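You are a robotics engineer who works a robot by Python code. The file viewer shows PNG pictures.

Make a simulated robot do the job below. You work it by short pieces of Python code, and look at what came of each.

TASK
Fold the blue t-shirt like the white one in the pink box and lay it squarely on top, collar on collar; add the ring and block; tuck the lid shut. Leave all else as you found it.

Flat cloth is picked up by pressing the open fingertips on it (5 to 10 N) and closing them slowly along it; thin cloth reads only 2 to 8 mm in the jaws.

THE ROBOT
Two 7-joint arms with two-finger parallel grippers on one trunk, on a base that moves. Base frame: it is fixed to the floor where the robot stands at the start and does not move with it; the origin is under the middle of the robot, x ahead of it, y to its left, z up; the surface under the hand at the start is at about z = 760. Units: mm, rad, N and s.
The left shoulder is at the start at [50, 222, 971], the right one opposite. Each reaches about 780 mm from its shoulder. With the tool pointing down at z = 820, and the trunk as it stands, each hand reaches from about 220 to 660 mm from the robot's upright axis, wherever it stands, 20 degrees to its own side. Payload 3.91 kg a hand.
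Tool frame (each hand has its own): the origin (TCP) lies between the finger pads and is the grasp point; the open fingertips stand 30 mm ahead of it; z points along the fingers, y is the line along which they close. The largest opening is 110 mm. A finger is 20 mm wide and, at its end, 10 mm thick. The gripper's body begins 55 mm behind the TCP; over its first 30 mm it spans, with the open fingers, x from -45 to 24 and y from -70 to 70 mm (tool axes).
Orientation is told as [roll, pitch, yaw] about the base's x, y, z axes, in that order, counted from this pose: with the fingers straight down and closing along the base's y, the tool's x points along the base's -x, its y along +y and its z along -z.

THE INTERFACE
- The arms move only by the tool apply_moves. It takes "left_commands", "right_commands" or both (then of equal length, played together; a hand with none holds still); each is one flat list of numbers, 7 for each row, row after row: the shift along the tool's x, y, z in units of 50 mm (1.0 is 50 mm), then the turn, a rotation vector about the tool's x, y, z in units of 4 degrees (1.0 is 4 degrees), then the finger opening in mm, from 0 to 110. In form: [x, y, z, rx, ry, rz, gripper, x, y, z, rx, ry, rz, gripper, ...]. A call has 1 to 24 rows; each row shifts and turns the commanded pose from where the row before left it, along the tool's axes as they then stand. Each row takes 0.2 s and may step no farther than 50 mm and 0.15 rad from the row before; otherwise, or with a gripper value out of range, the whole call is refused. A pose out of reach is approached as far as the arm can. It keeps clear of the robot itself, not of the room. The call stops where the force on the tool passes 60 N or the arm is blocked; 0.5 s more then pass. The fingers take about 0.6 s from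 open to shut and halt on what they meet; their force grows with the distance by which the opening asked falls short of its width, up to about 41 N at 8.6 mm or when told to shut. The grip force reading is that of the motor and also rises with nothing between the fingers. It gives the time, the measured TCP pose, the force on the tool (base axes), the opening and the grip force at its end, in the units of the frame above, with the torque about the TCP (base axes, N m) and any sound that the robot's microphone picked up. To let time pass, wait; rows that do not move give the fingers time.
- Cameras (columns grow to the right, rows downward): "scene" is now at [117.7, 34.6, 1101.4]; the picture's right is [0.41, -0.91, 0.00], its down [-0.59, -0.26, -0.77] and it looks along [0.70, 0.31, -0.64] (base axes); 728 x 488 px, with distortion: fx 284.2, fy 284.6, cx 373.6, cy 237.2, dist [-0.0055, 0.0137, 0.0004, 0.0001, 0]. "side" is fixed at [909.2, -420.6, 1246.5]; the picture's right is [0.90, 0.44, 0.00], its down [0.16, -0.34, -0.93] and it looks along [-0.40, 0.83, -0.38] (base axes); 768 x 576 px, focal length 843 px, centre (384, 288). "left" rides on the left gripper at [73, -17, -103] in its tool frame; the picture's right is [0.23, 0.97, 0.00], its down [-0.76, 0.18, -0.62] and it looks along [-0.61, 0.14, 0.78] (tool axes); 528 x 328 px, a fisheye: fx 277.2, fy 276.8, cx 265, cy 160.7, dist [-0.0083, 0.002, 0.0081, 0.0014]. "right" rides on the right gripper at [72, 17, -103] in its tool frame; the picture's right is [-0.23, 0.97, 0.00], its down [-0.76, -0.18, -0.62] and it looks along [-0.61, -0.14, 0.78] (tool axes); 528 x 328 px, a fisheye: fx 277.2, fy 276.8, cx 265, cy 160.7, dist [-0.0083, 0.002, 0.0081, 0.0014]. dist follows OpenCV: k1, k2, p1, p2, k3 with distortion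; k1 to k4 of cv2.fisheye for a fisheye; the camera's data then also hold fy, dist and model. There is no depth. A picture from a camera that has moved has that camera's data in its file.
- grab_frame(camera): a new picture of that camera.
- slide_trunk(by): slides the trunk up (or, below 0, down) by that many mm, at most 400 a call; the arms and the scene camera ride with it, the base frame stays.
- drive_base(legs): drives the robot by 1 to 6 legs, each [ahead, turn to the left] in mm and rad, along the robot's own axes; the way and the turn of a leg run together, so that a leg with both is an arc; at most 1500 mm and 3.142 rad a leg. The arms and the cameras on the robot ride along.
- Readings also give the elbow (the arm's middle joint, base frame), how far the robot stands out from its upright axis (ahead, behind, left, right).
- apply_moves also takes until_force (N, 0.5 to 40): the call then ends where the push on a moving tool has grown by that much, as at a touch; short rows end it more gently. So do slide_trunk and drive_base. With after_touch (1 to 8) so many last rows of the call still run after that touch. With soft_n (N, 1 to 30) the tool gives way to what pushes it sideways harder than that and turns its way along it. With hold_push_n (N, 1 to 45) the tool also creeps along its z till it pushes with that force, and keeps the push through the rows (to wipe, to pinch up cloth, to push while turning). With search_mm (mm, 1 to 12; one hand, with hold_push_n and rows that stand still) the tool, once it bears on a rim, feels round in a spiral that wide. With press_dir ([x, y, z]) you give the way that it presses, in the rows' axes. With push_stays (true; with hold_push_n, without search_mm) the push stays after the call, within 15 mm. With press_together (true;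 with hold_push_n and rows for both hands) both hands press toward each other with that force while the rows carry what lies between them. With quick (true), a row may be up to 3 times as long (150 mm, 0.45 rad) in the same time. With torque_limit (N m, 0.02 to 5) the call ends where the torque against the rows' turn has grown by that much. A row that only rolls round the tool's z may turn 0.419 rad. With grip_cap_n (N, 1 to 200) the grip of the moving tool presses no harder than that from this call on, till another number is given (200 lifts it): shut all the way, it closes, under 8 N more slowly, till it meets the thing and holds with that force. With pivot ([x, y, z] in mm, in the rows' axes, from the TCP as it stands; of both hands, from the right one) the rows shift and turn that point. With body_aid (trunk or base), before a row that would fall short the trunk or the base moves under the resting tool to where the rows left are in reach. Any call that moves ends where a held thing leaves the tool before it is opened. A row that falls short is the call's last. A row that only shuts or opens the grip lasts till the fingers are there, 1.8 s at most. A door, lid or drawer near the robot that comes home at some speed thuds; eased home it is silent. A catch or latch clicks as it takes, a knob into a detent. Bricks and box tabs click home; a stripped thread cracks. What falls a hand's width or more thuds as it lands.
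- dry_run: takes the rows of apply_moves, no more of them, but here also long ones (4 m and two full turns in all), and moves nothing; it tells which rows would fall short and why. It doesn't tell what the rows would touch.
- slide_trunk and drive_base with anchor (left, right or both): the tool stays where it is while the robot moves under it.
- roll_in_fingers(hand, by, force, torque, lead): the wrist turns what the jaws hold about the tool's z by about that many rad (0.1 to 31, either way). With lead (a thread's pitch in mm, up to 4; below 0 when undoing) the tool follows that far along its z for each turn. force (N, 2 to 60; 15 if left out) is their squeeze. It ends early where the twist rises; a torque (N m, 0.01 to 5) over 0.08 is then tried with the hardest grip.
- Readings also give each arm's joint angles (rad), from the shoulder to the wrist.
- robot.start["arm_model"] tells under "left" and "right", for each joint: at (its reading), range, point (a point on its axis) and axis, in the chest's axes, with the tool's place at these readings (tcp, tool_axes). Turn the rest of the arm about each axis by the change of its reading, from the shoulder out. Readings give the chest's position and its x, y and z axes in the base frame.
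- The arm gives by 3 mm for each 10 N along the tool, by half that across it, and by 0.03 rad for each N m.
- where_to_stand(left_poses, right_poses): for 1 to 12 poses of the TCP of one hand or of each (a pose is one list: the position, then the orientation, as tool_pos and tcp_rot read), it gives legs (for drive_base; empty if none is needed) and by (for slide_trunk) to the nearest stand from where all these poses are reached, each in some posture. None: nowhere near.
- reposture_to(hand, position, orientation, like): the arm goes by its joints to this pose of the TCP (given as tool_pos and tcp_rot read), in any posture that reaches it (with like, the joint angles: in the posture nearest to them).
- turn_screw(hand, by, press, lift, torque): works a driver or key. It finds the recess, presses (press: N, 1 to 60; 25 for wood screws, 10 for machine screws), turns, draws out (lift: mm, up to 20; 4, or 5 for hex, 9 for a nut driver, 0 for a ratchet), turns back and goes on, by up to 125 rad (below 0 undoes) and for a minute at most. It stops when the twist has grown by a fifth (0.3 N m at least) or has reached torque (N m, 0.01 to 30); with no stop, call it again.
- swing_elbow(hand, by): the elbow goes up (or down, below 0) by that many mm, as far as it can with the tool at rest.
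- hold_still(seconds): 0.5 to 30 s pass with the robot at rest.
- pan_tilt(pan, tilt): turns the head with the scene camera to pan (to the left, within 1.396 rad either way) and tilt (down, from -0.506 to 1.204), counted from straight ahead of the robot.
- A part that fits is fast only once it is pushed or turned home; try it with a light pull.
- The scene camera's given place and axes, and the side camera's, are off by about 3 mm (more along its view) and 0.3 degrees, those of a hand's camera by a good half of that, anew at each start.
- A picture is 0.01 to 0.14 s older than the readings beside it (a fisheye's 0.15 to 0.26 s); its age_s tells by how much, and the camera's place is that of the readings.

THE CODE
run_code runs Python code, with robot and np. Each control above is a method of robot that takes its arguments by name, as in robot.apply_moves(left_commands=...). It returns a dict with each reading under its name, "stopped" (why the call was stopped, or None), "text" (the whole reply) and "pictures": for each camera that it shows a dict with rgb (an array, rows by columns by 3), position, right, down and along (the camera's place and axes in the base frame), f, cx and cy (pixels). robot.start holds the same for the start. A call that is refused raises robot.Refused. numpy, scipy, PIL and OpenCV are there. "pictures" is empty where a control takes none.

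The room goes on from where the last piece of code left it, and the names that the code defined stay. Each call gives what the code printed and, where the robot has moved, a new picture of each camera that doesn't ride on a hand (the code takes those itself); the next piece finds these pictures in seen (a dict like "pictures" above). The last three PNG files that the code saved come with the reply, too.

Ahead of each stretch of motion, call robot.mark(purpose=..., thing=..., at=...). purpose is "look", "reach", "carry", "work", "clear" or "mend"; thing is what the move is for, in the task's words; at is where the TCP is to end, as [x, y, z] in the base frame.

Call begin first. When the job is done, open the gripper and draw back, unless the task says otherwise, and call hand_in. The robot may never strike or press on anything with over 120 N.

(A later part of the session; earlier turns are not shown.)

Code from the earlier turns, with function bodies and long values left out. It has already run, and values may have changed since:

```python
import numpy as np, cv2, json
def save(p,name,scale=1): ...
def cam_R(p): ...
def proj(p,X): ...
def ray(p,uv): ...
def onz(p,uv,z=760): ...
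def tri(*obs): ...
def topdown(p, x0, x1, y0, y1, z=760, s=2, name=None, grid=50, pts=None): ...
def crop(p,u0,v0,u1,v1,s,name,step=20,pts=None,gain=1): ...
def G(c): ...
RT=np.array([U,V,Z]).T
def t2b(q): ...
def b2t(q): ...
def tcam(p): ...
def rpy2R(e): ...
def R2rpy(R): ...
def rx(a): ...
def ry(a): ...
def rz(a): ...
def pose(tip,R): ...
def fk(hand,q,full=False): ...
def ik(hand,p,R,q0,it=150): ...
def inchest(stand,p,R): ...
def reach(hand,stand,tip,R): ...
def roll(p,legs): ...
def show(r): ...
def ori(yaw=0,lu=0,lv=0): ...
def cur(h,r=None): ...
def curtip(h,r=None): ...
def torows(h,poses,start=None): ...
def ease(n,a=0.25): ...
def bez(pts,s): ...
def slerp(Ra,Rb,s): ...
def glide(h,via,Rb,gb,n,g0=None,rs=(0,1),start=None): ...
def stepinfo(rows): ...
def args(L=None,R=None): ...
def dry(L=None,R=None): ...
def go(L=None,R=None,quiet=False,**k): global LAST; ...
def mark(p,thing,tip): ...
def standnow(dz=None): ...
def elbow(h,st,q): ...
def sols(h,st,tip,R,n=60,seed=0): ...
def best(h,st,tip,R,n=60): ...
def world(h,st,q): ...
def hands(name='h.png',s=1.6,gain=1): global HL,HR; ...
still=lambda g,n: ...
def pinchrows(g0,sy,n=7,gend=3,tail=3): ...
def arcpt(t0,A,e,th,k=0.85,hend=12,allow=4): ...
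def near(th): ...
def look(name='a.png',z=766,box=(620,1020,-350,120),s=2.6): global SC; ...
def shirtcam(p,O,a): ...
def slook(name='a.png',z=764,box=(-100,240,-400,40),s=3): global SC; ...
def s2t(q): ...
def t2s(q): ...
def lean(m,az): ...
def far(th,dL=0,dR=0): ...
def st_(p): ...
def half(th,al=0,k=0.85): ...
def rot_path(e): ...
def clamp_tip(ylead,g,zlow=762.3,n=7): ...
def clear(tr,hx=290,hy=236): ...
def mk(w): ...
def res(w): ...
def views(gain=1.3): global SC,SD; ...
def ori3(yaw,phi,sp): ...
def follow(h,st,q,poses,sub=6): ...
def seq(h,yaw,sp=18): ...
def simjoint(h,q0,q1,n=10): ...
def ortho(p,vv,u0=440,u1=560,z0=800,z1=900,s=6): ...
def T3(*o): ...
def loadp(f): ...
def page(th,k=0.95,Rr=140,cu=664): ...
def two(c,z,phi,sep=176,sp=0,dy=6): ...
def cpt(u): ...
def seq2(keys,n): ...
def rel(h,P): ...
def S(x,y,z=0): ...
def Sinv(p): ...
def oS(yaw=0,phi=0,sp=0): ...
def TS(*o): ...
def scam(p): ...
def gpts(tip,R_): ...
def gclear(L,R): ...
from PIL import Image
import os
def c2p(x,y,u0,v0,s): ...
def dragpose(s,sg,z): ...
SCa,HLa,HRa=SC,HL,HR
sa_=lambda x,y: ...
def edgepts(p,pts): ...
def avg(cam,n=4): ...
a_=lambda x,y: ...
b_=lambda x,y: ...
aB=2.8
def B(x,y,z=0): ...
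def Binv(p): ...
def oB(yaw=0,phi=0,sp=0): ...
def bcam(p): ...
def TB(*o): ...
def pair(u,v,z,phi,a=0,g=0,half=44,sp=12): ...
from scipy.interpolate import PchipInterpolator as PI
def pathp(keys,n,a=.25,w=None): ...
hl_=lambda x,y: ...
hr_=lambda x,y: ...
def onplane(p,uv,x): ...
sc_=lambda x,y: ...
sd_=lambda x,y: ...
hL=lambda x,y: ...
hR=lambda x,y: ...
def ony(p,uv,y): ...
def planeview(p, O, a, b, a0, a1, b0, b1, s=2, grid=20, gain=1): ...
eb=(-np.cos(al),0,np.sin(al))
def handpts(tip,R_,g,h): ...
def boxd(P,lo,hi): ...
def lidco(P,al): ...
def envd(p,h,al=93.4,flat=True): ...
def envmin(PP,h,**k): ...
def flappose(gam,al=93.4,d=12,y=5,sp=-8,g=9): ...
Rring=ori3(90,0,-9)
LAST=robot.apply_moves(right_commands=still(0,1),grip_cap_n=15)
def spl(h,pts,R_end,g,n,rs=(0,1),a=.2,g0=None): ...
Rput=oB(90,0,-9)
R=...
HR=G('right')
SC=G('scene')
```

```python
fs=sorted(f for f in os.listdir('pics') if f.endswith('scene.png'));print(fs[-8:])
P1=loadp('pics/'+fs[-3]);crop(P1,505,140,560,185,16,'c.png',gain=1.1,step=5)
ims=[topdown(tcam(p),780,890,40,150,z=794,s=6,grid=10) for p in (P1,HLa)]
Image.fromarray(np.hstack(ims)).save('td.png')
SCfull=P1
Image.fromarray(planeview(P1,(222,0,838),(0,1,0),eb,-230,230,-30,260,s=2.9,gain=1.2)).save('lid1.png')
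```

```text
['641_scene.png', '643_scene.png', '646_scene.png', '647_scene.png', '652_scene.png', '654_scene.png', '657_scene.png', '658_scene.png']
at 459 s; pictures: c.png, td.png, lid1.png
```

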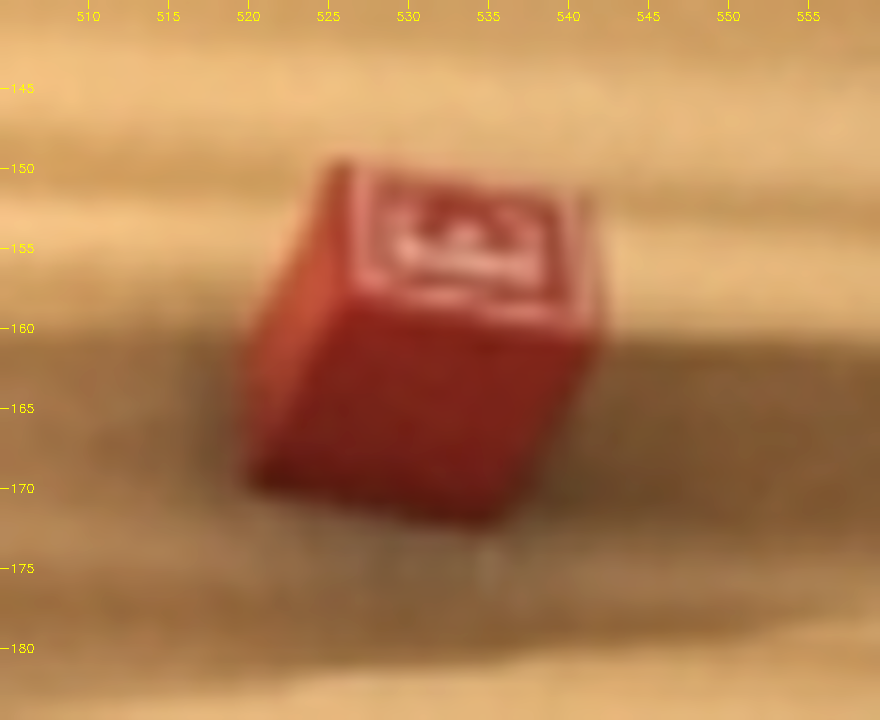

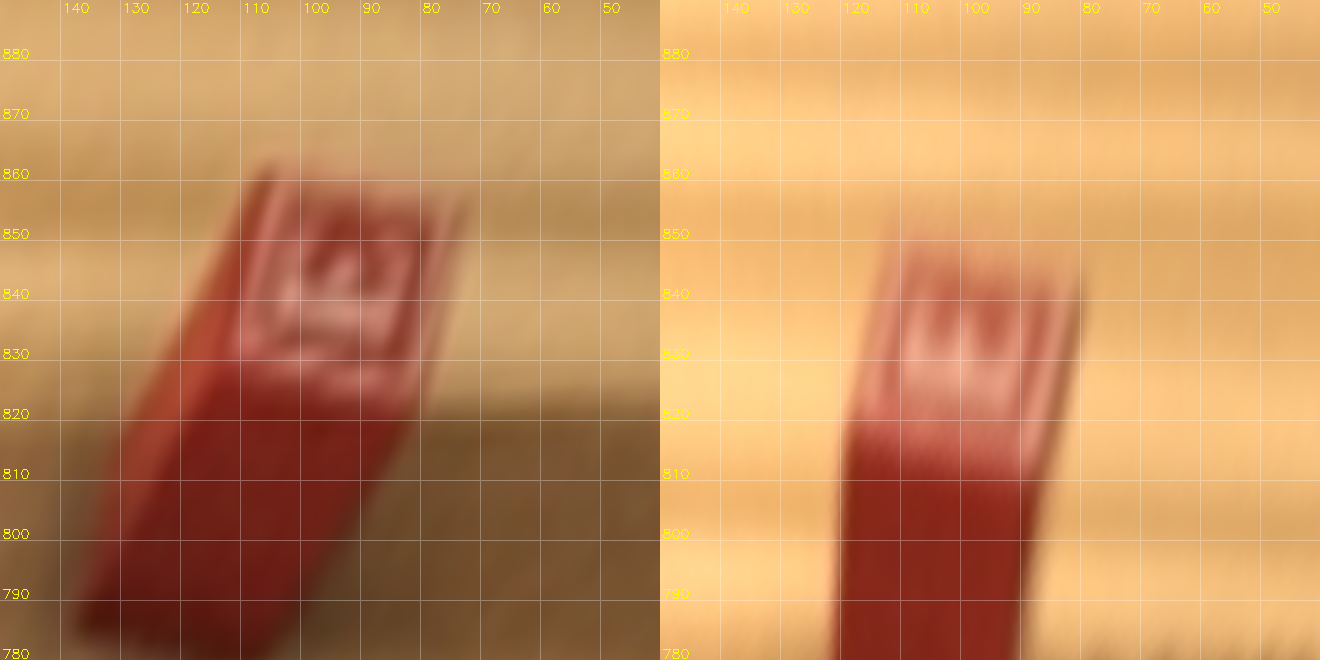

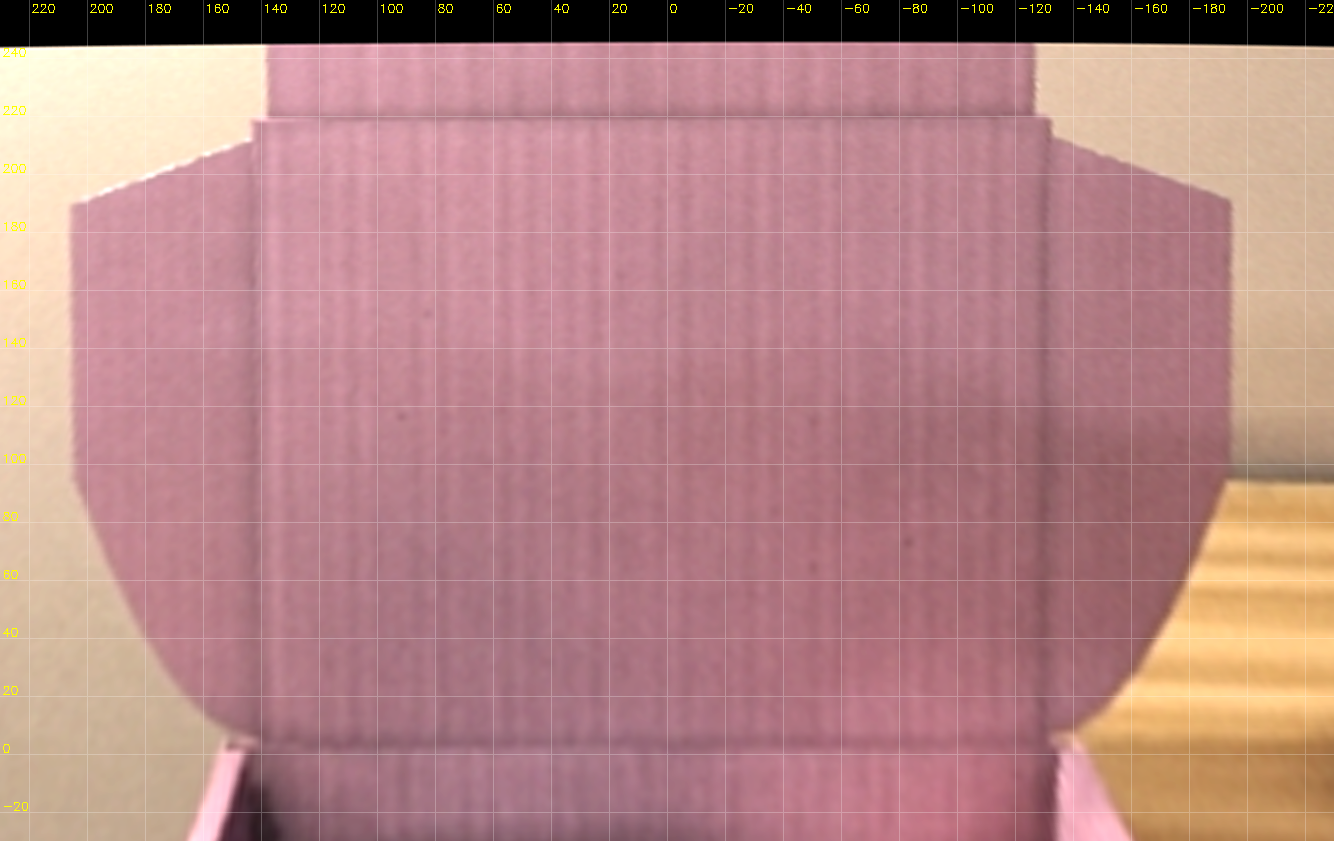

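```python
def oH(hd,yaw,phi,sp): return RT@rz(hd)@RT.T@ori3(yaw,phi,sp)
Rblk=oH(-12,0,33,0);print(np.round(b2t(Rblk[:,2]),2),np.round(b2t(Rblk[:,1]),2))
dblk=np.array(b2t(Rblk[:,2]*1000))/1000
gb=np.array([834,98,777.5])+7*dblk
R=spl('right',[B(84,-78,820),B(84,-90,878),(630,190,893),(730,105,875),gb-62*dblk],Rblk,66,22,rs=(.2,.95),g0=80)
R=[(curtip('right')+[0,0,.5],Rput,80)]+R
dry(None,R);print(envmin(R,'right'))
qR=np.array(LAST['right_joint angles'])
o=follow('right',standnow(),qR,R[::4]+[R[-1],(gb,Rblk)]);[print('  ',x) for x in o];qR1=np.array(o[-1][0])
for hd,phi,x,y in[(-20,33,172,-76),(-25,33,172,-78),(-25,25,172,-78),(-30,33,175,-80)]:
    Rp=oH(aB+hd,0,phi,0);dd=np.array(b2t(Rp[:,2]*1000))/1000;tp=B(x,y,781.5)+7*dd
    print(hd,phi,envmin([(tp,Rp,48)],'right'),follow('right',standnow(),qR1,[(gb,Rblk),(tp,Rp)])[-1])
```

```text
[ 0.5 -0.1 -0.8] [0.2 1.  0. ]
{'right_commands': (np.float64(34.1), np.float64(0.146))}
every row is in reach
{'front': 12, 'R': 44, 'L': 144, 'back': 69, 'pile': 33, 'table': 5, 'lid': 20}
   ([1.55, 0.47, -1.82, 1.67, 1.47, -1.46, -0.33], np.float64(0.1), np.float64(0.0), [503.0, 93.0, 1058.0])
   ([1.66, 0.48, -1.84, 1.7, 1.58, -1.49, -0.34], np.float64(0.1), np.float64(0.0), [502.0, 92.0, 1090.0])
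   ([1.85, 0.64, -1.81, 1.84, 1.67, -1.49, -0.07], np.float64(0.2), np.float64(0.0), [475.0, 48.0, 1134.0])
   ([1.8, 1.06, -1.73, 1.96, 1.48, -1.42, 0.22], np.float64(0.0), np.float64(0.0), [399.0, -46.0, 1104.0])
   ([1.6, 1.1, -1.59, 1.71, 1.27, -1.25, 0.52], np.float64(0.0), np.float64(0.0), [392.0, -53.0, 1073.0])
   ([1.4, 0.92, -1.49, 1.46, 1.02, -1.13, 0.94], np.float64(0.0), np.float64(0.0), [431.0, -19.0, 1038.0])
   ([1.35, 0.89, -1.43, 1.4, 0.99, -1.13, 0.9], np.float64(0.0), np.float64(0.0), [436.0, -12.0, 1027.0])
   ([1.24, 0.75, -1.38, 1.13, 0.97, -1.0, 0.79], np.float64(0.0), np.float64(0.0), [454.0, 19.0, 999.0])
-20 33 {'front': 20, 'R': 10, 'L': 125, 'back': 27, 'pile': 4, 'table': 9, 'lid': 32} ([1.24, 0.49, -1.52, 1.72, 0.69, -1.54, 1.63], np.float64(0.2), np.float64(0.0), [488.0, 88.0, 983.0])
-25 33 {'front': 25, 'R': 13, 'L': 115, 'back': 25, 'pile': 4, 'table': 9, 'lid': 26} ([1.26, 0.46, -1.54, 1.69, 0.71, -1.58, 1.72], np.float64(0.0), np.float64(0.0), [492.0, 96.0, 987.0])
-25 25 {'front': 41, 'R': 15, 'L': 124, 'back': 25, 'pile': 8, 'table': 10, 'lid': 15} ([1.3, 0.47, -1.52, 1.62, 0.89, -1.53, 1.64], np.float64(0.0), np.float64(0.0), [494.0, 94.0, 997.0])
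-30 33 {'front': 31, 'R': 17, 'L': 105, 'back': 19, 'pile': 4, 'table': 9, 'lid': 17} ([1.28, 0.43, -1.56, 1.65, 0.74, -1.61, 1.79], np.float64(0.1), np.float64(0.0), [496.0, 105.0, 991.0])
at 459 s; pictures: scene, side
```

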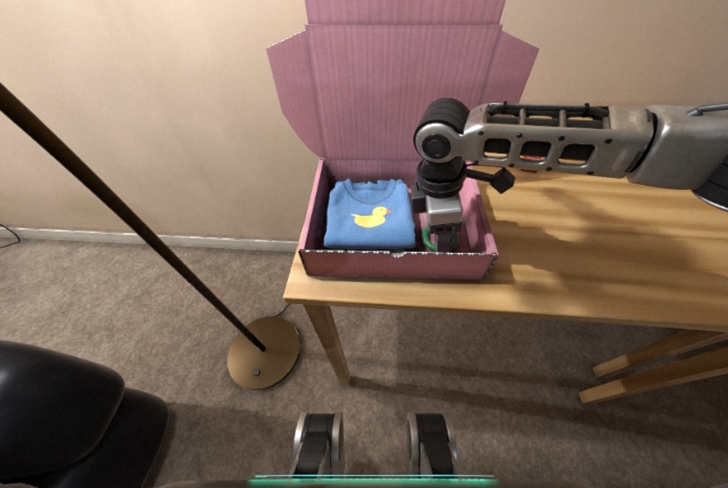

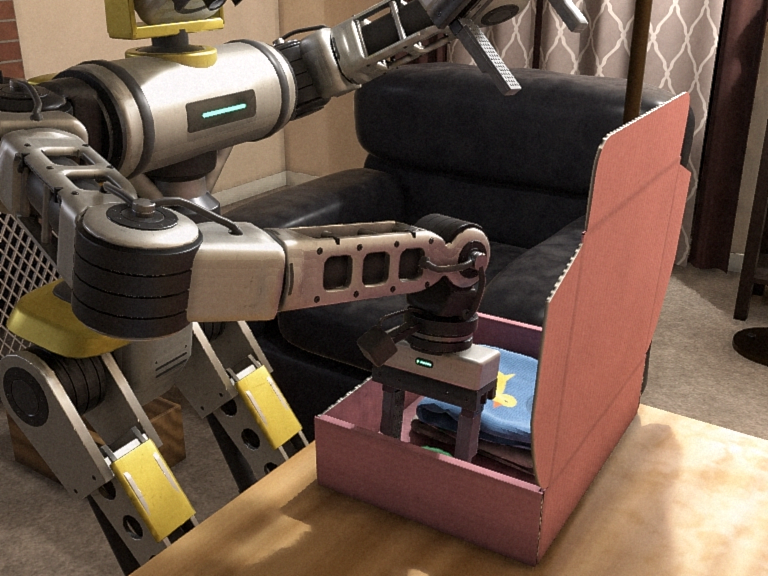

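```python
R=spl('right',[B(84,-78,820),B(84,-90,878),(625,175,893),(725,88,875),gb-62*dblk],Rblk,66,23,rs=(.2,.97),g0=80)
R=[(curtip('right'),cur('right')[1],80)]+R
dry(None,R);print([round(envd(p,'right')['lid']) for p in R])
mark('reach','block',gb)
go(None,R)
HR=G('right');crop(HR,100,0,460,260,3.4,'hr.png',gain=1.1)
Image.fromarray(topdown(tcam(HR),790,880,55,145,z=794,s=8,grid=10)).save('td.png')
```

```text
{'right_commands': (np.float64(34.8), np.float64(0.136))}
every row is in reach
[68, 69, 69, 69, 70, 71, 73, 72, 71, 71, 72, 72, 82, 100, 102, 95, 75, 55, 43, 40, 35, 27, 22, 20]
t 464.6 stopped None
left tip [ 653.9  424.8 1150.1] z [0.71, -0.11, -0.7] y [0.71, 0.04, 0.71] F [-1.8 -0.1 -0.7] gap 70.4 gf 0.0 elb [ 446.6  711.8 1198. ]
right tip [805.1 104.5 823.2] z [0.53, -0.11, -0.84] y [0.21, 0.98, 0.0] F [ 0.2 -2.2  1.1] gap 68.0 gf 0.1 elb [ 436.7  -11.8 1031. ]
stand [155.5 411.1] 4.13 chest z 1068.3
at 465 s; pictures: scene, side, hr.png, td.png
```

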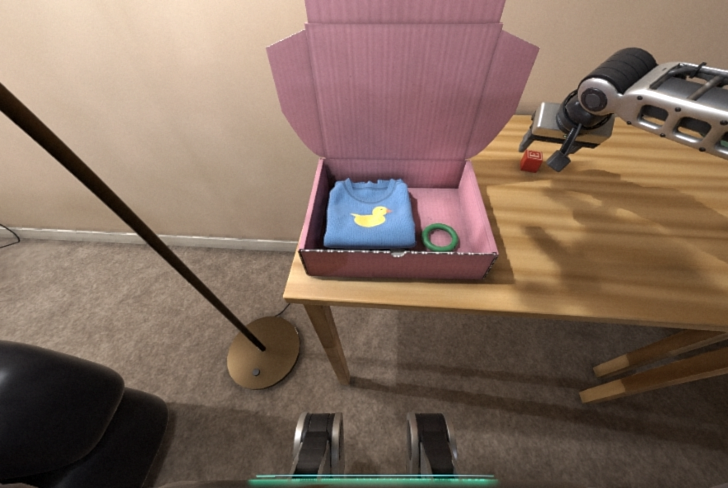

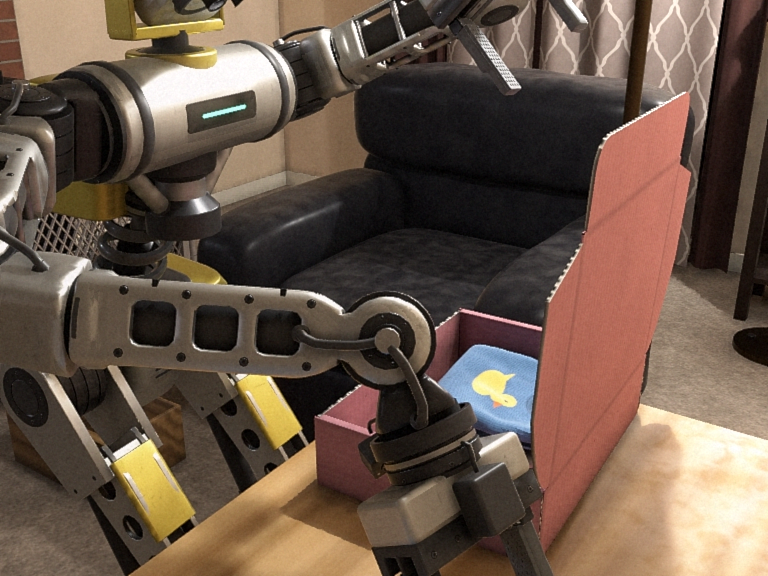

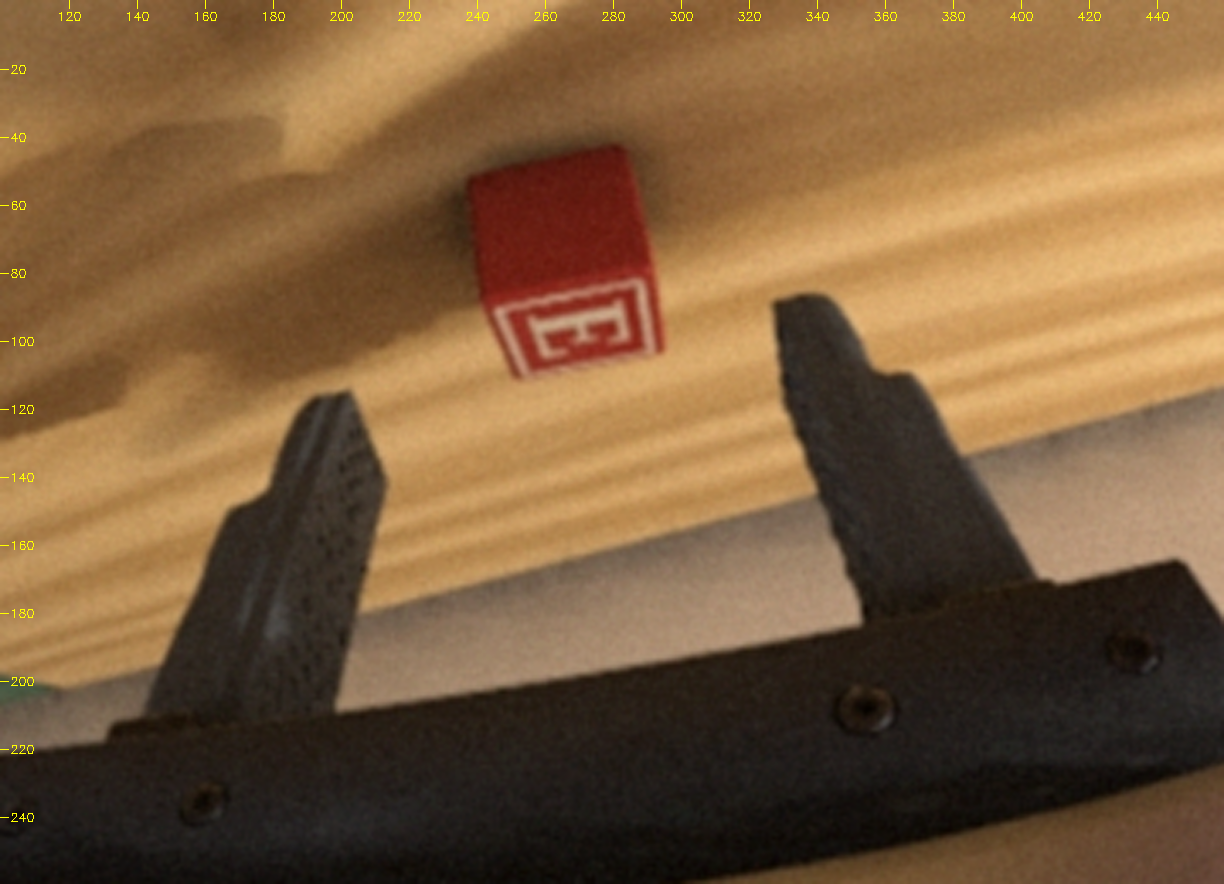

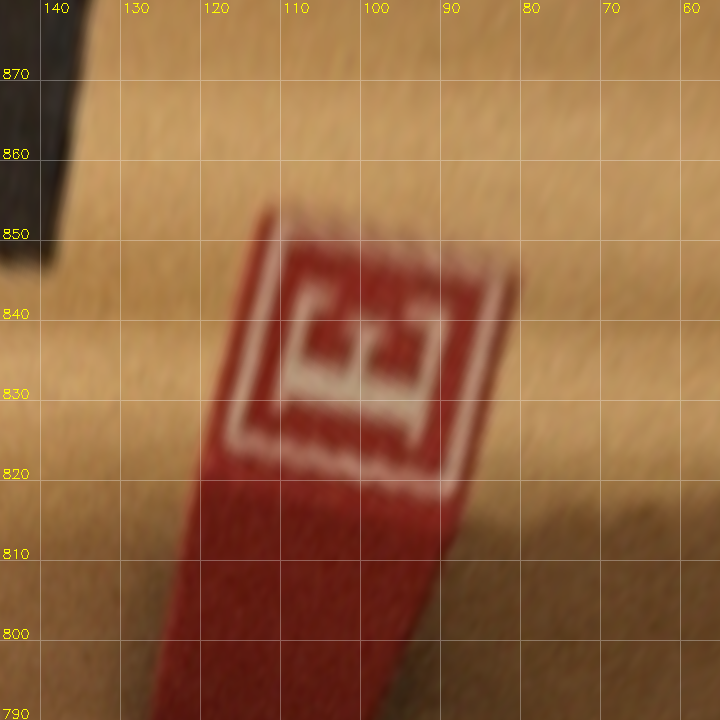

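```python
Rblk=oH(-13.3,0,33,0);dblk=np.array(b2t(Rblk[:,2]*1000))/1000
cb=np.array([834,100,777.5]);gb=cb+[0,0,2.5]+5*dblk
R=glide('right',[gb],Rblk,52,7)
dry(None,R);print(envmin(R,'right'))
go(None,R,quiet=True)
LAST=robot.apply_moves(right_commands=still(0,1),grip_cap_n=15);show(LAST)
HR=G('right');crop(HR,100,0,460,260,3,'hr.png',gain=1.2)
print(curtip('right')-cb)
```

```text
{'right_commands': (np.float64(10.9), np.float64(0.005))}
every row is in reach
{'front': 153, 'R': 80, 'L': 359, 'back': 80, 'pile': 203, 'table': 9, 'lid': 18}
t 468.7 stopped None
left tip [ 653.9  424.9 1150. ] z [0.71, -0.11, -0.7] y [0.71, 0.04, 0.71] F [-1.4 -0.5 -0.6] gap 70.4 gf 0.1 elb [ 446.4  712.8 1198. ]
right tip [836.6  99.5 776.3] z [0.53, -0.12, -0.84] y [0.23, 0.97, 0.0] F [ 0.  -0.9  1.6] gap 34.5 gf 12.0 elb [ 456.5   17.5 1009. ]
stand [155.5 411.1] 4.13 chest z 1068.3
[ 2.6 -0.5 -1.2]
at 469 s; pictures: scene, side, hr.png
```

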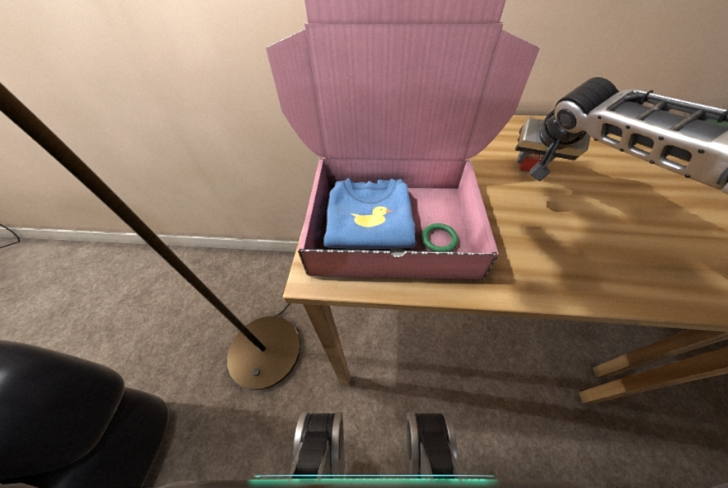

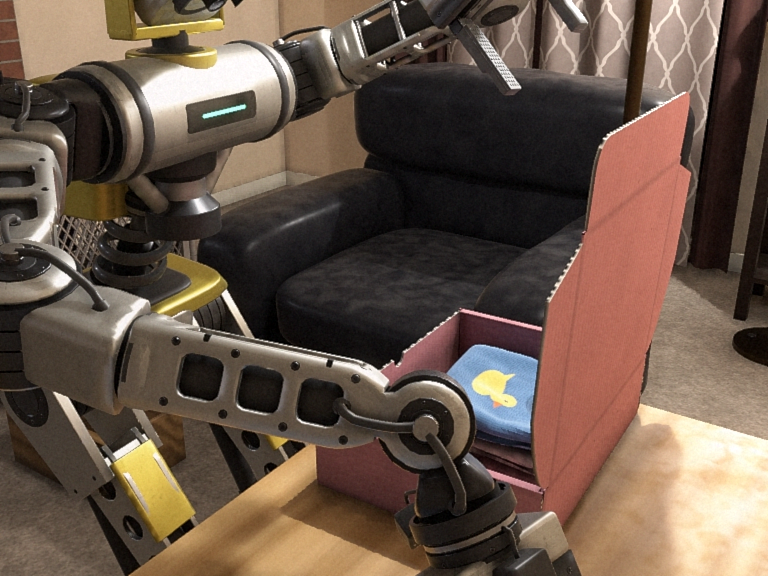

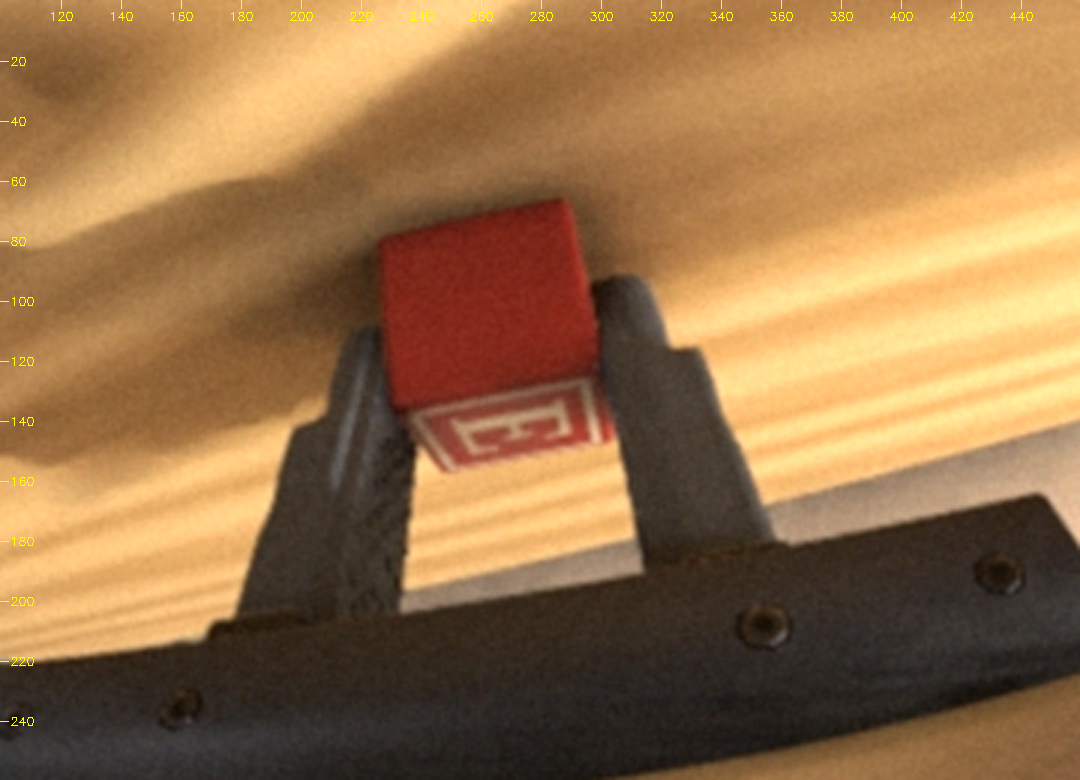

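```python
Rp=oH(aB-24,0,30,0)
R=spl('right',[(795,100,840),(700,125,885),B(135,-150,893),B(145,-80,872),B(165,-81,818),B(175,-83,781)],Rp,0,22,rs=(.2,.75))
dry(None,R)
for p in R: print(np.round(Binv(p[0])),{k:round(v) for k,v in envd((p[0],p[1],36),'right').items()})
print(envmin([(R[-1][0],Rp,48)],'right'))
```

```text
{'right_commands': (np.float64(36.2), np.float64(0.015))}
every row is in reach
[ 304. -309.  779.] {'front': 167, 'R': 80, 'L': 359, 'back': 80, 'pile': 204, 'table': 13, 'lid': 22}
[ 300. -309.  788.] {'front': 166, 'R': 82, 'L': 360, 'back': 82, 'pile': 205, 'table': 22, 'lid': 20}
[ 293. -309.  803.] {'front': 163, 'R': 85, 'L': 362, 'back': 85, 'pile': 208, 'table': 36, 'lid': 20}
[ 282. -308.  821.] {'front': 160, 'R': 88, 'L': 364, 'back': 88, 'pile': 210, 'table': 54, 'lid': 21}
[ 264. -307.  839.] {'front': 156, 'R': 96, 'L': 366, 'back': 97, 'pile': 214, 'table': 73, 'lid': 25}
[ 241. -303.  855.] {'front': 147, 'R': 103, 'L': 365, 'back': 107, 'pile': 217, 'table': 89, 'lid': 28}
[ 211. -296.  870.] {'front': 131, 'R': 107, 'L': 361, 'back': 123, 'pile': 218, 'table': 103, 'lid': 30}
[ 184. -285.  881.] {'front': 120, 'R': 109, 'L': 354, 'back': 123, 'pile': 214, 'table': 114, 'lid': 37}
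[ 166. -273.  886.] {'front': 112, 'R': 107, 'L': 343, 'back': 121, 'pile': 206, 'table': 120, 'lid': 48}
[ 154. -250.  889.] {'front': 105, 'R': 88, 'L': 322, 'back': 111, 'pile': 189, 'table': 122, 'lid': 59}
[ 144. -218.  891.] {'front': 104, 'R': 64, 'L': 290, 'back': 97, 'pile': 168, 'table': 125, 'lid': 64}
[ 137. -182.  892.] {'front': 106, 'R': 49, 'L': 257, 'back': 90, 'pile': 148, 'table': 126, 'lid': 70}
[ 135. -151.  893.] {'front': 107, 'R': 49, 'L': 228, 'back': 91, 'pile': 122, 'table': 127, 'lid': 71}
[ 138. -119.  890.] {'front': 104, 'R': 46, 'L': 198, 'back': 86, 'pile': 97, 'table': 124, 'lid': 68}
[142. -90. 881.] {'front': 96, 'R': 43, 'L': 167, 'back': 77, 'pile': 73, 'table': 115, 'lid': 63}
[146. -80. 869.] {'front': 85, 'R': 41, 'L': 152, 'back': 67, 'pile': 58, 'table': 103, 'lid': 58}
[155. -80. 847.] {'front': 65, 'R': 28, 'L': 141, 'back': 50, 'pile': 39, 'table': 81, 'lid': 48}
[164. -81. 821.] {'front': 45, 'R': 24, 'L': 132, 'back': 39, 'pile': 26, 'table': 55, 'lid': 37}
[169. -82. 803.] {'front': 36, 'R': 23, 'L': 129, 'back': 33, 'pile': 19, 'table': 37, 'lid': 30}
[173. -82. 791.] {'front': 35, 'R': 19, 'L': 127, 'back': 30, 'pile': 16, 'table': 25, 'lid': 26}
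[174. -83. 783.] {'front': 32, 'R': 14, 'L': 126, 'back': 28, 'pile': 16, 'table': 17, 'lid': 24}
[175. -83. 781.] {'front': 31, 'R': 13, 'L': 125, 'back': 28, 'pile': 15, 'table': 15, 'lid': 23}
{'front': 31, 'R': 13, 'L': 125, 'back': 25, 'pile': 11, 'table': 15, 'lid': 23}
at 469 s; pictures: scene, side
```

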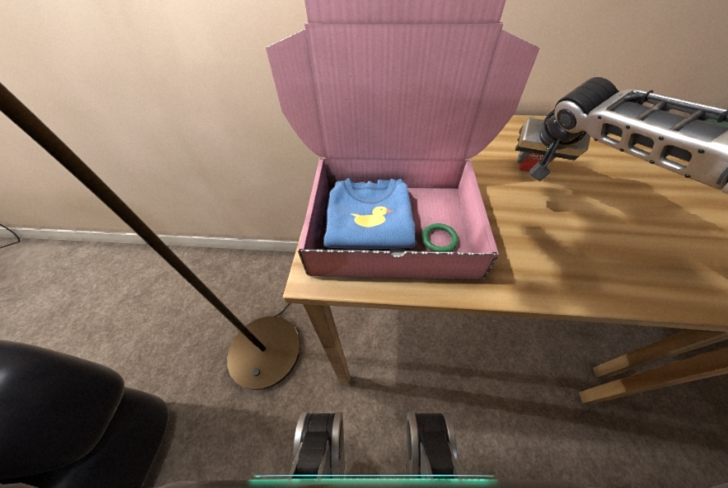

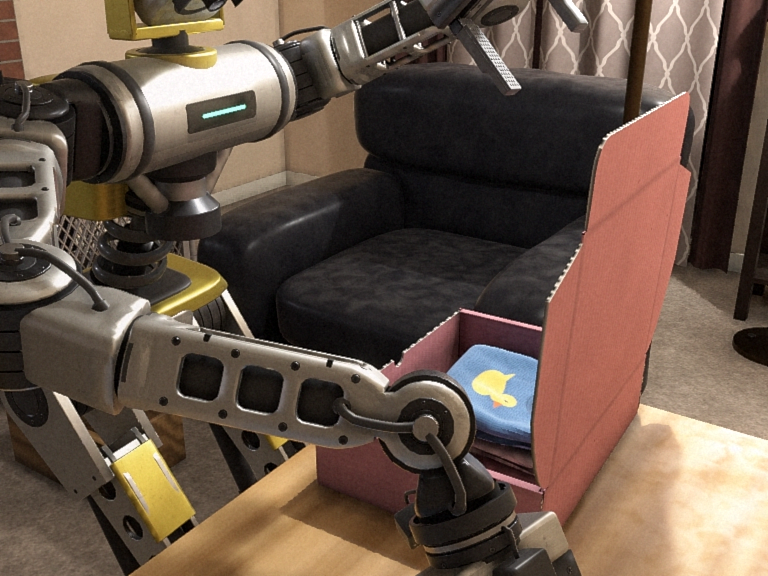

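```python
mark('carry','block',B(175,-83,781))
go(None,R)
HR=G('right');crop(HR,40,0,500,260,2.8,'hr.png',gain=1.2)
```

```text
t 473.6 stopped None
left tip [ 653.9  424.9 1150. ] z [0.71, -0.11, -0.7] y [0.71, 0.04, 0.71] F [-1.7 -1.6 -0.8] gap 70.4 gf 0.1 elb [ 447.4  712.9 1199. ]
right tip [695.  319.  780.1] z [0.47, -0.18, -0.86] y [0.36, 0.93, 0.0] F [-0.2  0.8  1.2] gap 34.5 gf 12.4 elb [ 494.3   88.9 1003. ]
stand [155.5 411.1] 4.13 chest z 1069.3
at 474 s; pictures: scene, side, hr.png
```

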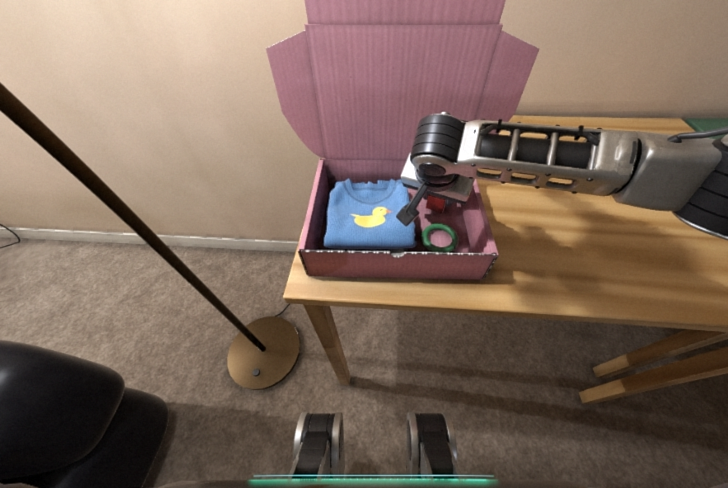

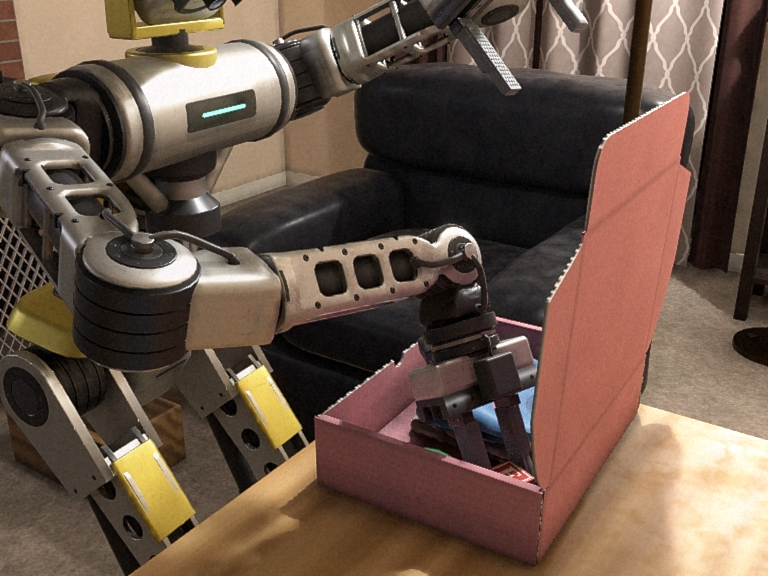

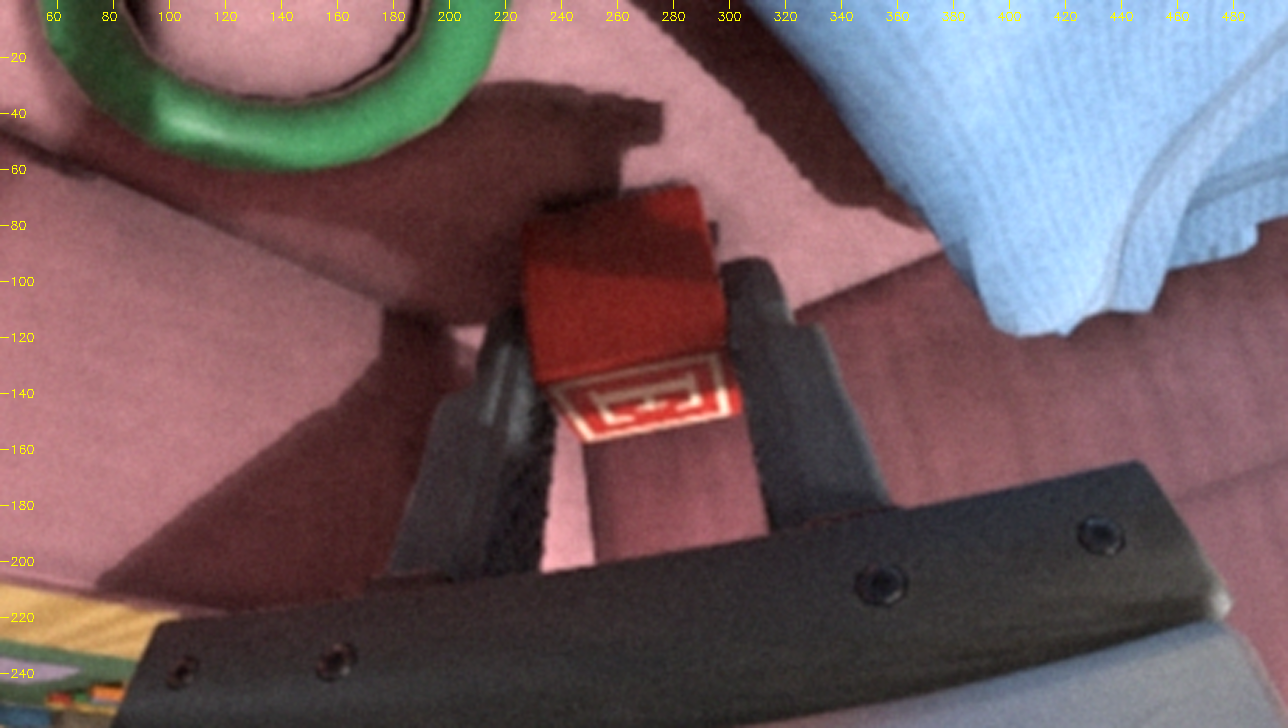

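```python
HL=G('left');SD=G('side');SC=G('scene')
crop(HL,0,0,528,328,2.6,'hl.png')
Image.fromarray(planeview(HL,(222,0,838),(0,1,0),eb,-230,230,60,310,s=2.9,gain=1.1)).save('lid1.png')
print(np.round(bcam(HL)['position']))
```

```text
[  41.  116. 1224.]
at 474 s; pictures: hl.png, lid1.png
```

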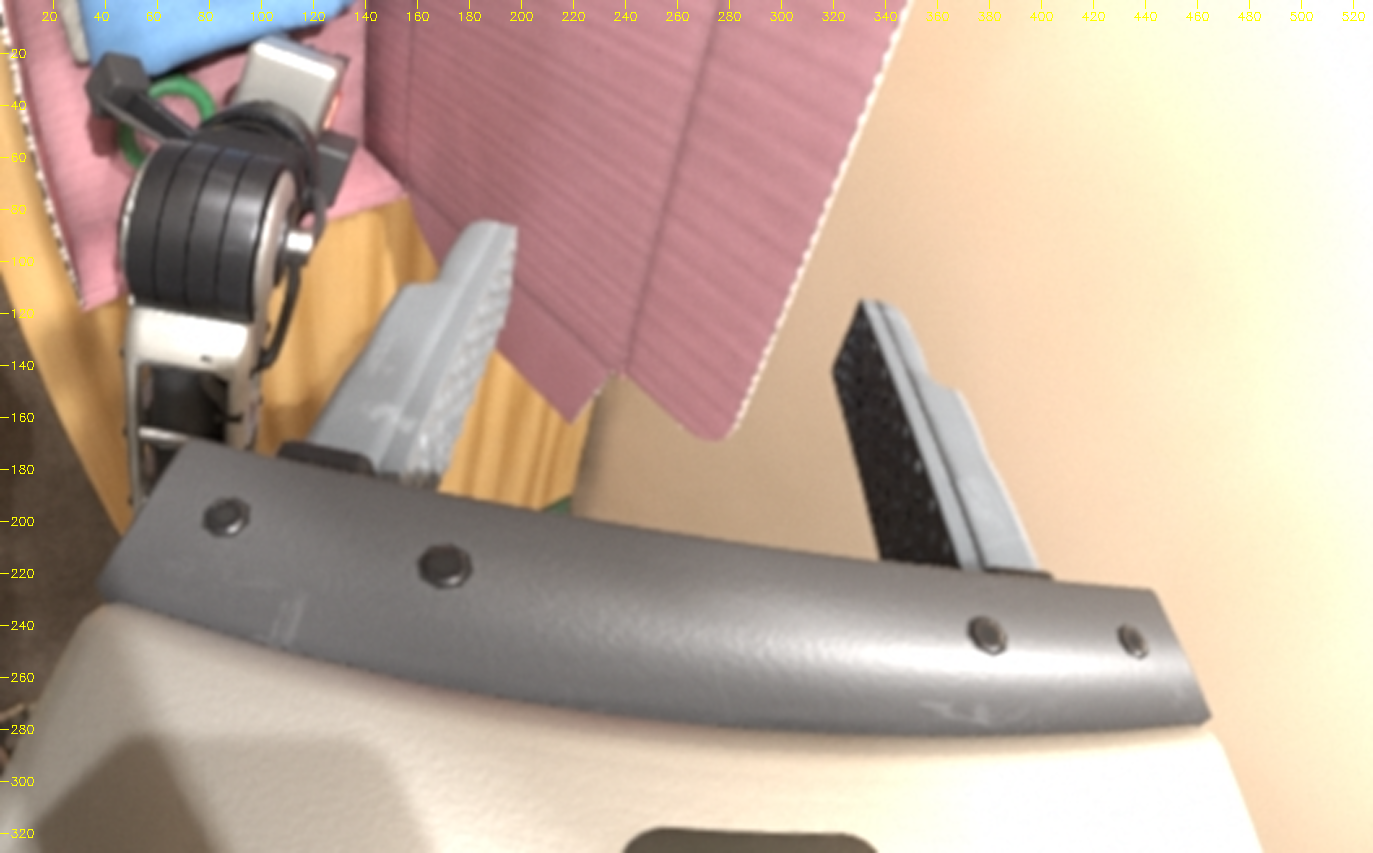

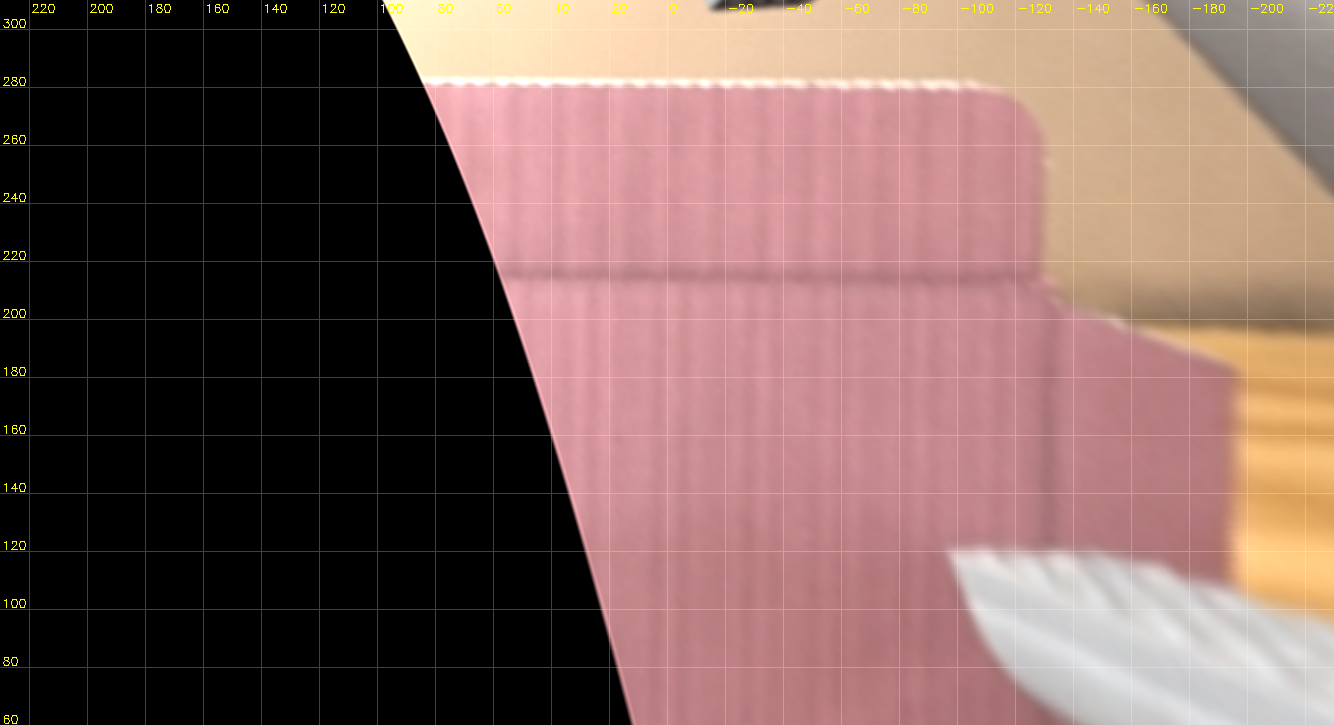

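```python
HX,HZ,LL,Y0=223.5,838.5,218,5
def lidax(al):
    a=np.radians(al);return np.array([-np.cos(a),0,np.sin(a)]),np.array([-np.sin(a),0,-np.cos(a)])
def lidco(P,al):
    es,en=lidax(al);q=P-[HX,0,HZ];return np.c_[q@es,q[:,1],q@en]
def flapfork(gam,g,d=12,inner=4.5,al=92.2,y=20,sp=-8):
    es,en=lidax(al);C=np.array([HX,y,HZ])+LL*es;G_=np.radians(gam)
    ef=es*np.cos(G_)+en*np.sin(G_);eo=es*np.sin(G_)-en*np.cos(G_)   # along flap, outer normal
    return (B(*(C+d*ef+(g/2-inner)*eo)),oB(-90,90-al+gam,sp),g)
def Rfrom(zb,xb):
    M=RT@rz(aB);z=M@zb/np.linalg.norm(zb);x=M@xb;x=x-z*(x@z);x/=np.linalg.norm(x);return np.c_[x,np.cross(z,x),z]
def wingfork(sg,beta,g,d=12,inner=4.5,s=140,psi=80,al=92.2):
    es,en=lidax(al);ey=np.array([0,sg,0.]);C=np.array([HX,Y0+sg*136.3,HZ])+s*es;b=np.radians(beta);ps=np.radians(psi)
    ew=ey*np.cos(b)+en*np.sin(b);eo=ey*np.sin(b)-en*np.cos(b)
    return (B(*(C+d*ew+(g/2-inner)*eo)),Rfrom(-(ew*np.sin(ps)+es*np.cos(ps)),-es+ew*.01),g)
def flapd(p,h,gam,al=92.2):
    P=handpts(p[0],p[1],p[2],h);Q=lidco(P,al)-[LL,0,0];G_=np.radians(gam)
    F=np.c_[Q[:,0]*np.cos(G_)+Q[:,2]*np.sin(G_),Q[:,1],Q[:,0]*np.sin(G_)-Q[:,2]*np.cos(G_)]
    return boxd(F,(0,Y0-132,-1.5),(67.5,Y0+132,1.5)).min()
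Lend=flapfork(38,58,d=13)
Lpre=flapfork(38,58,d=75)
L=spl('left',[Lpre[0],Lend[0]],Lend[1],58,19,rs=(0,.45),g0=70)
L=[(curtip('left'),cur('left')[1],70)]+L
W=wingfork(-1,38,58,d=105)
print(np.round(Binv(W[0])),np.round(b2t(W[1][:,0]),2),np.round(b2t(W[1][:,2]),2))
R=spl('right',[B(163,-80,820),B(140,-85,885),B(125,-150,955),W[0]],W[1],58,19,rs=(.3,1),g0=47)
R=[(curtip('right'),cur('right')[1],47)]+R
dry(L,R);print(envmin(R,'right',al=92.2),min(gclear(L,R)));print([round(flapd(p,'left',0)) for p in L]);print([round(envd(p,'right',al=92.2)['lid']) for p in R]);print([round(envd(p,'right',al=92.2)['R']) for p in R])
qL=np.array(LAST['left_joint angles']);qR=np.array(LAST['right_joint angles']);st=standnow()
o=follow('right',st,qR,R[::4]+[R[-1]]+[wingfork(-1,b,10) for b in(38,65,90,110,125)]);[print('  ',x) for x in o]
o=follow('left',st,qL,L[::6]+[L[-1]]+[flapfork(b,10) for b in(60,90,110,130)]);[print('  ',x) for x in o]
```

```text
[ 184. -229.  980.] [-0.1 -0.1 -1. ] [ 0.6  0.8 -0.2]
{'left_commands': (np.float64(10.1), np.float64(0.024)), 'right_commands': (np.float64(25.4), np.float64(0.143))}
every row is in reach
{'front': 30, 'R': 13, 'L': 125, 'back': 26, 'pile': 10, 'table': 14, 'lid': 23} 83
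[84, 83, 79, 74, 66, 57, 49, 41, 34, 28, 24, 20, 17, 16, 18, 15, 13, 11, 10, 9]
[23, 24, 26, 29, 35, 41, 48, 58, 68, 78, 86, 86, 85, 80, 71, 60, 53, 51, 52, 52]
[13, 14, 18, 18, 19, 18, 24, 32, 43, 56, 72, 88, 103, 112, 119, 131, 137, 142, 145, 146]
   ([1.42, 0.48, -1.71, 1.69, 0.89, -1.46, 1.76], np.float64(0.2), np.float64(0.0), [499.0, 91.0, 1027.0])
   ([1.55, 0.49, -1.75, 1.76, 0.99, -1.49, 1.8], np.float64(0.0), np.float64(0.0), [502.0, 89.0, 1059.0])
   ([1.71, 0.65, -1.75, 2.06, 0.99, -1.45, 1.76], np.float64(0.0), np.float64(0.0), [479.0, 44.0, 1101.0])
   ([1.59, 1.26, -1.57, 2.35, 0.82, -0.92, 1.2], np.float64(0.0), np.float64(0.0), [352.0, -77.0, 1072.0])
   ([1.26, 1.47, -1.34, 1.96, 2.39, -0.35, -0.84], np.float64(0.0), np.float64(0.0), [291.0, -99.0, 1059.0])
   ([0.64, 1.29, -0.6, 1.7, 2.48, -0.67, -1.13], np.float64(0.1), np.float64(0.0), [311.0, -85.0, 1003.0])
   ([0.7, 0.93, -0.52, 1.7, 1.87, -0.69, -0.69], np.float64(0.0), np.float64(0.0), [371.0, -31.0, 939.0])
   ([0.59, 0.88, -0.51, 2.07, 0.58, -0.72, 0.53], np.float64(0.1), np.float64(0.0), [362.0, -22.0, 915.0])
   ([0.6, 0.53, -0.57, 2.15, -0.09, -1.28, 0.79], np.float64(0.0), np.float64(0.0), [394.0, 63.0, 862.0])
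   ([0.61, 0.17, -0.6, 2.0, -0.58, -1.53, 0.75], np.float64(0.2), np.float64(0.0), [406.0, 164.0, 836.0])
   ([0.63, -0.05, -0.58, 1.79, -0.92, -1.61, 0.79], np.float64(0.0), np.float64(0.0), [409.0, 231.0, 840.0])
   ([2.22, 0.3, -1.54, 1.63, 1.48, -1.42, -0.25], np.float64(0.1), np.float64(0.0), [416.0, 719.0, 1245.0])
   ([2.17, 0.22, -1.57, 1.39, 1.55, -1.4, -0.42], np.float64(0.2), np.float64(0.0), [429.0, 697.0, 1237.0])
   ([2.09, 0.14, -1.58, 1.17, 1.56, -1.38, -0.57], np.float64(0.3), np.float64(0.0), [446.0, 674.0, 1217.0])
   ([2.0, 0.13, -1.58, 1.15, 1.49, -1.33, -0.58], np.float64(0.1), np.float64(0.0), [459.0, 672.0, 1192.0])
   ([1.98, 0.13, -1.56, 1.15, 1.47, -1.34, -0.58], np.float64(0.0), np.float64(0.0), [460.0, 672.0, 1189.0])
   ([1.93, 0.29, -1.64, 1.67, 0.94, -1.25, -0.13], np.float64(0.0), np.float64(0.0), [457.0, 719.0, 1171.0])
   ([1.7, 0.31, -1.72, 1.88, 0.1, -1.39, 0.14], np.float64(0.1), np.float64(0.0), [471.0, 727.0, 1104.0])
   ([1.35, 0.31, -1.61, 1.8, -0.55, -1.36, 0.08], np.float64(0.2), np.float64(0.0), [466.0, 726.0, 1006.0])
   ([1.1, 0.26, -1.48, 1.55, -1.18, -1.22, 0.24], np.float64(0.1), np.float64(0.0), [446.0, 709.0, 937.0])
at 474 s; pictures: scene, side
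```

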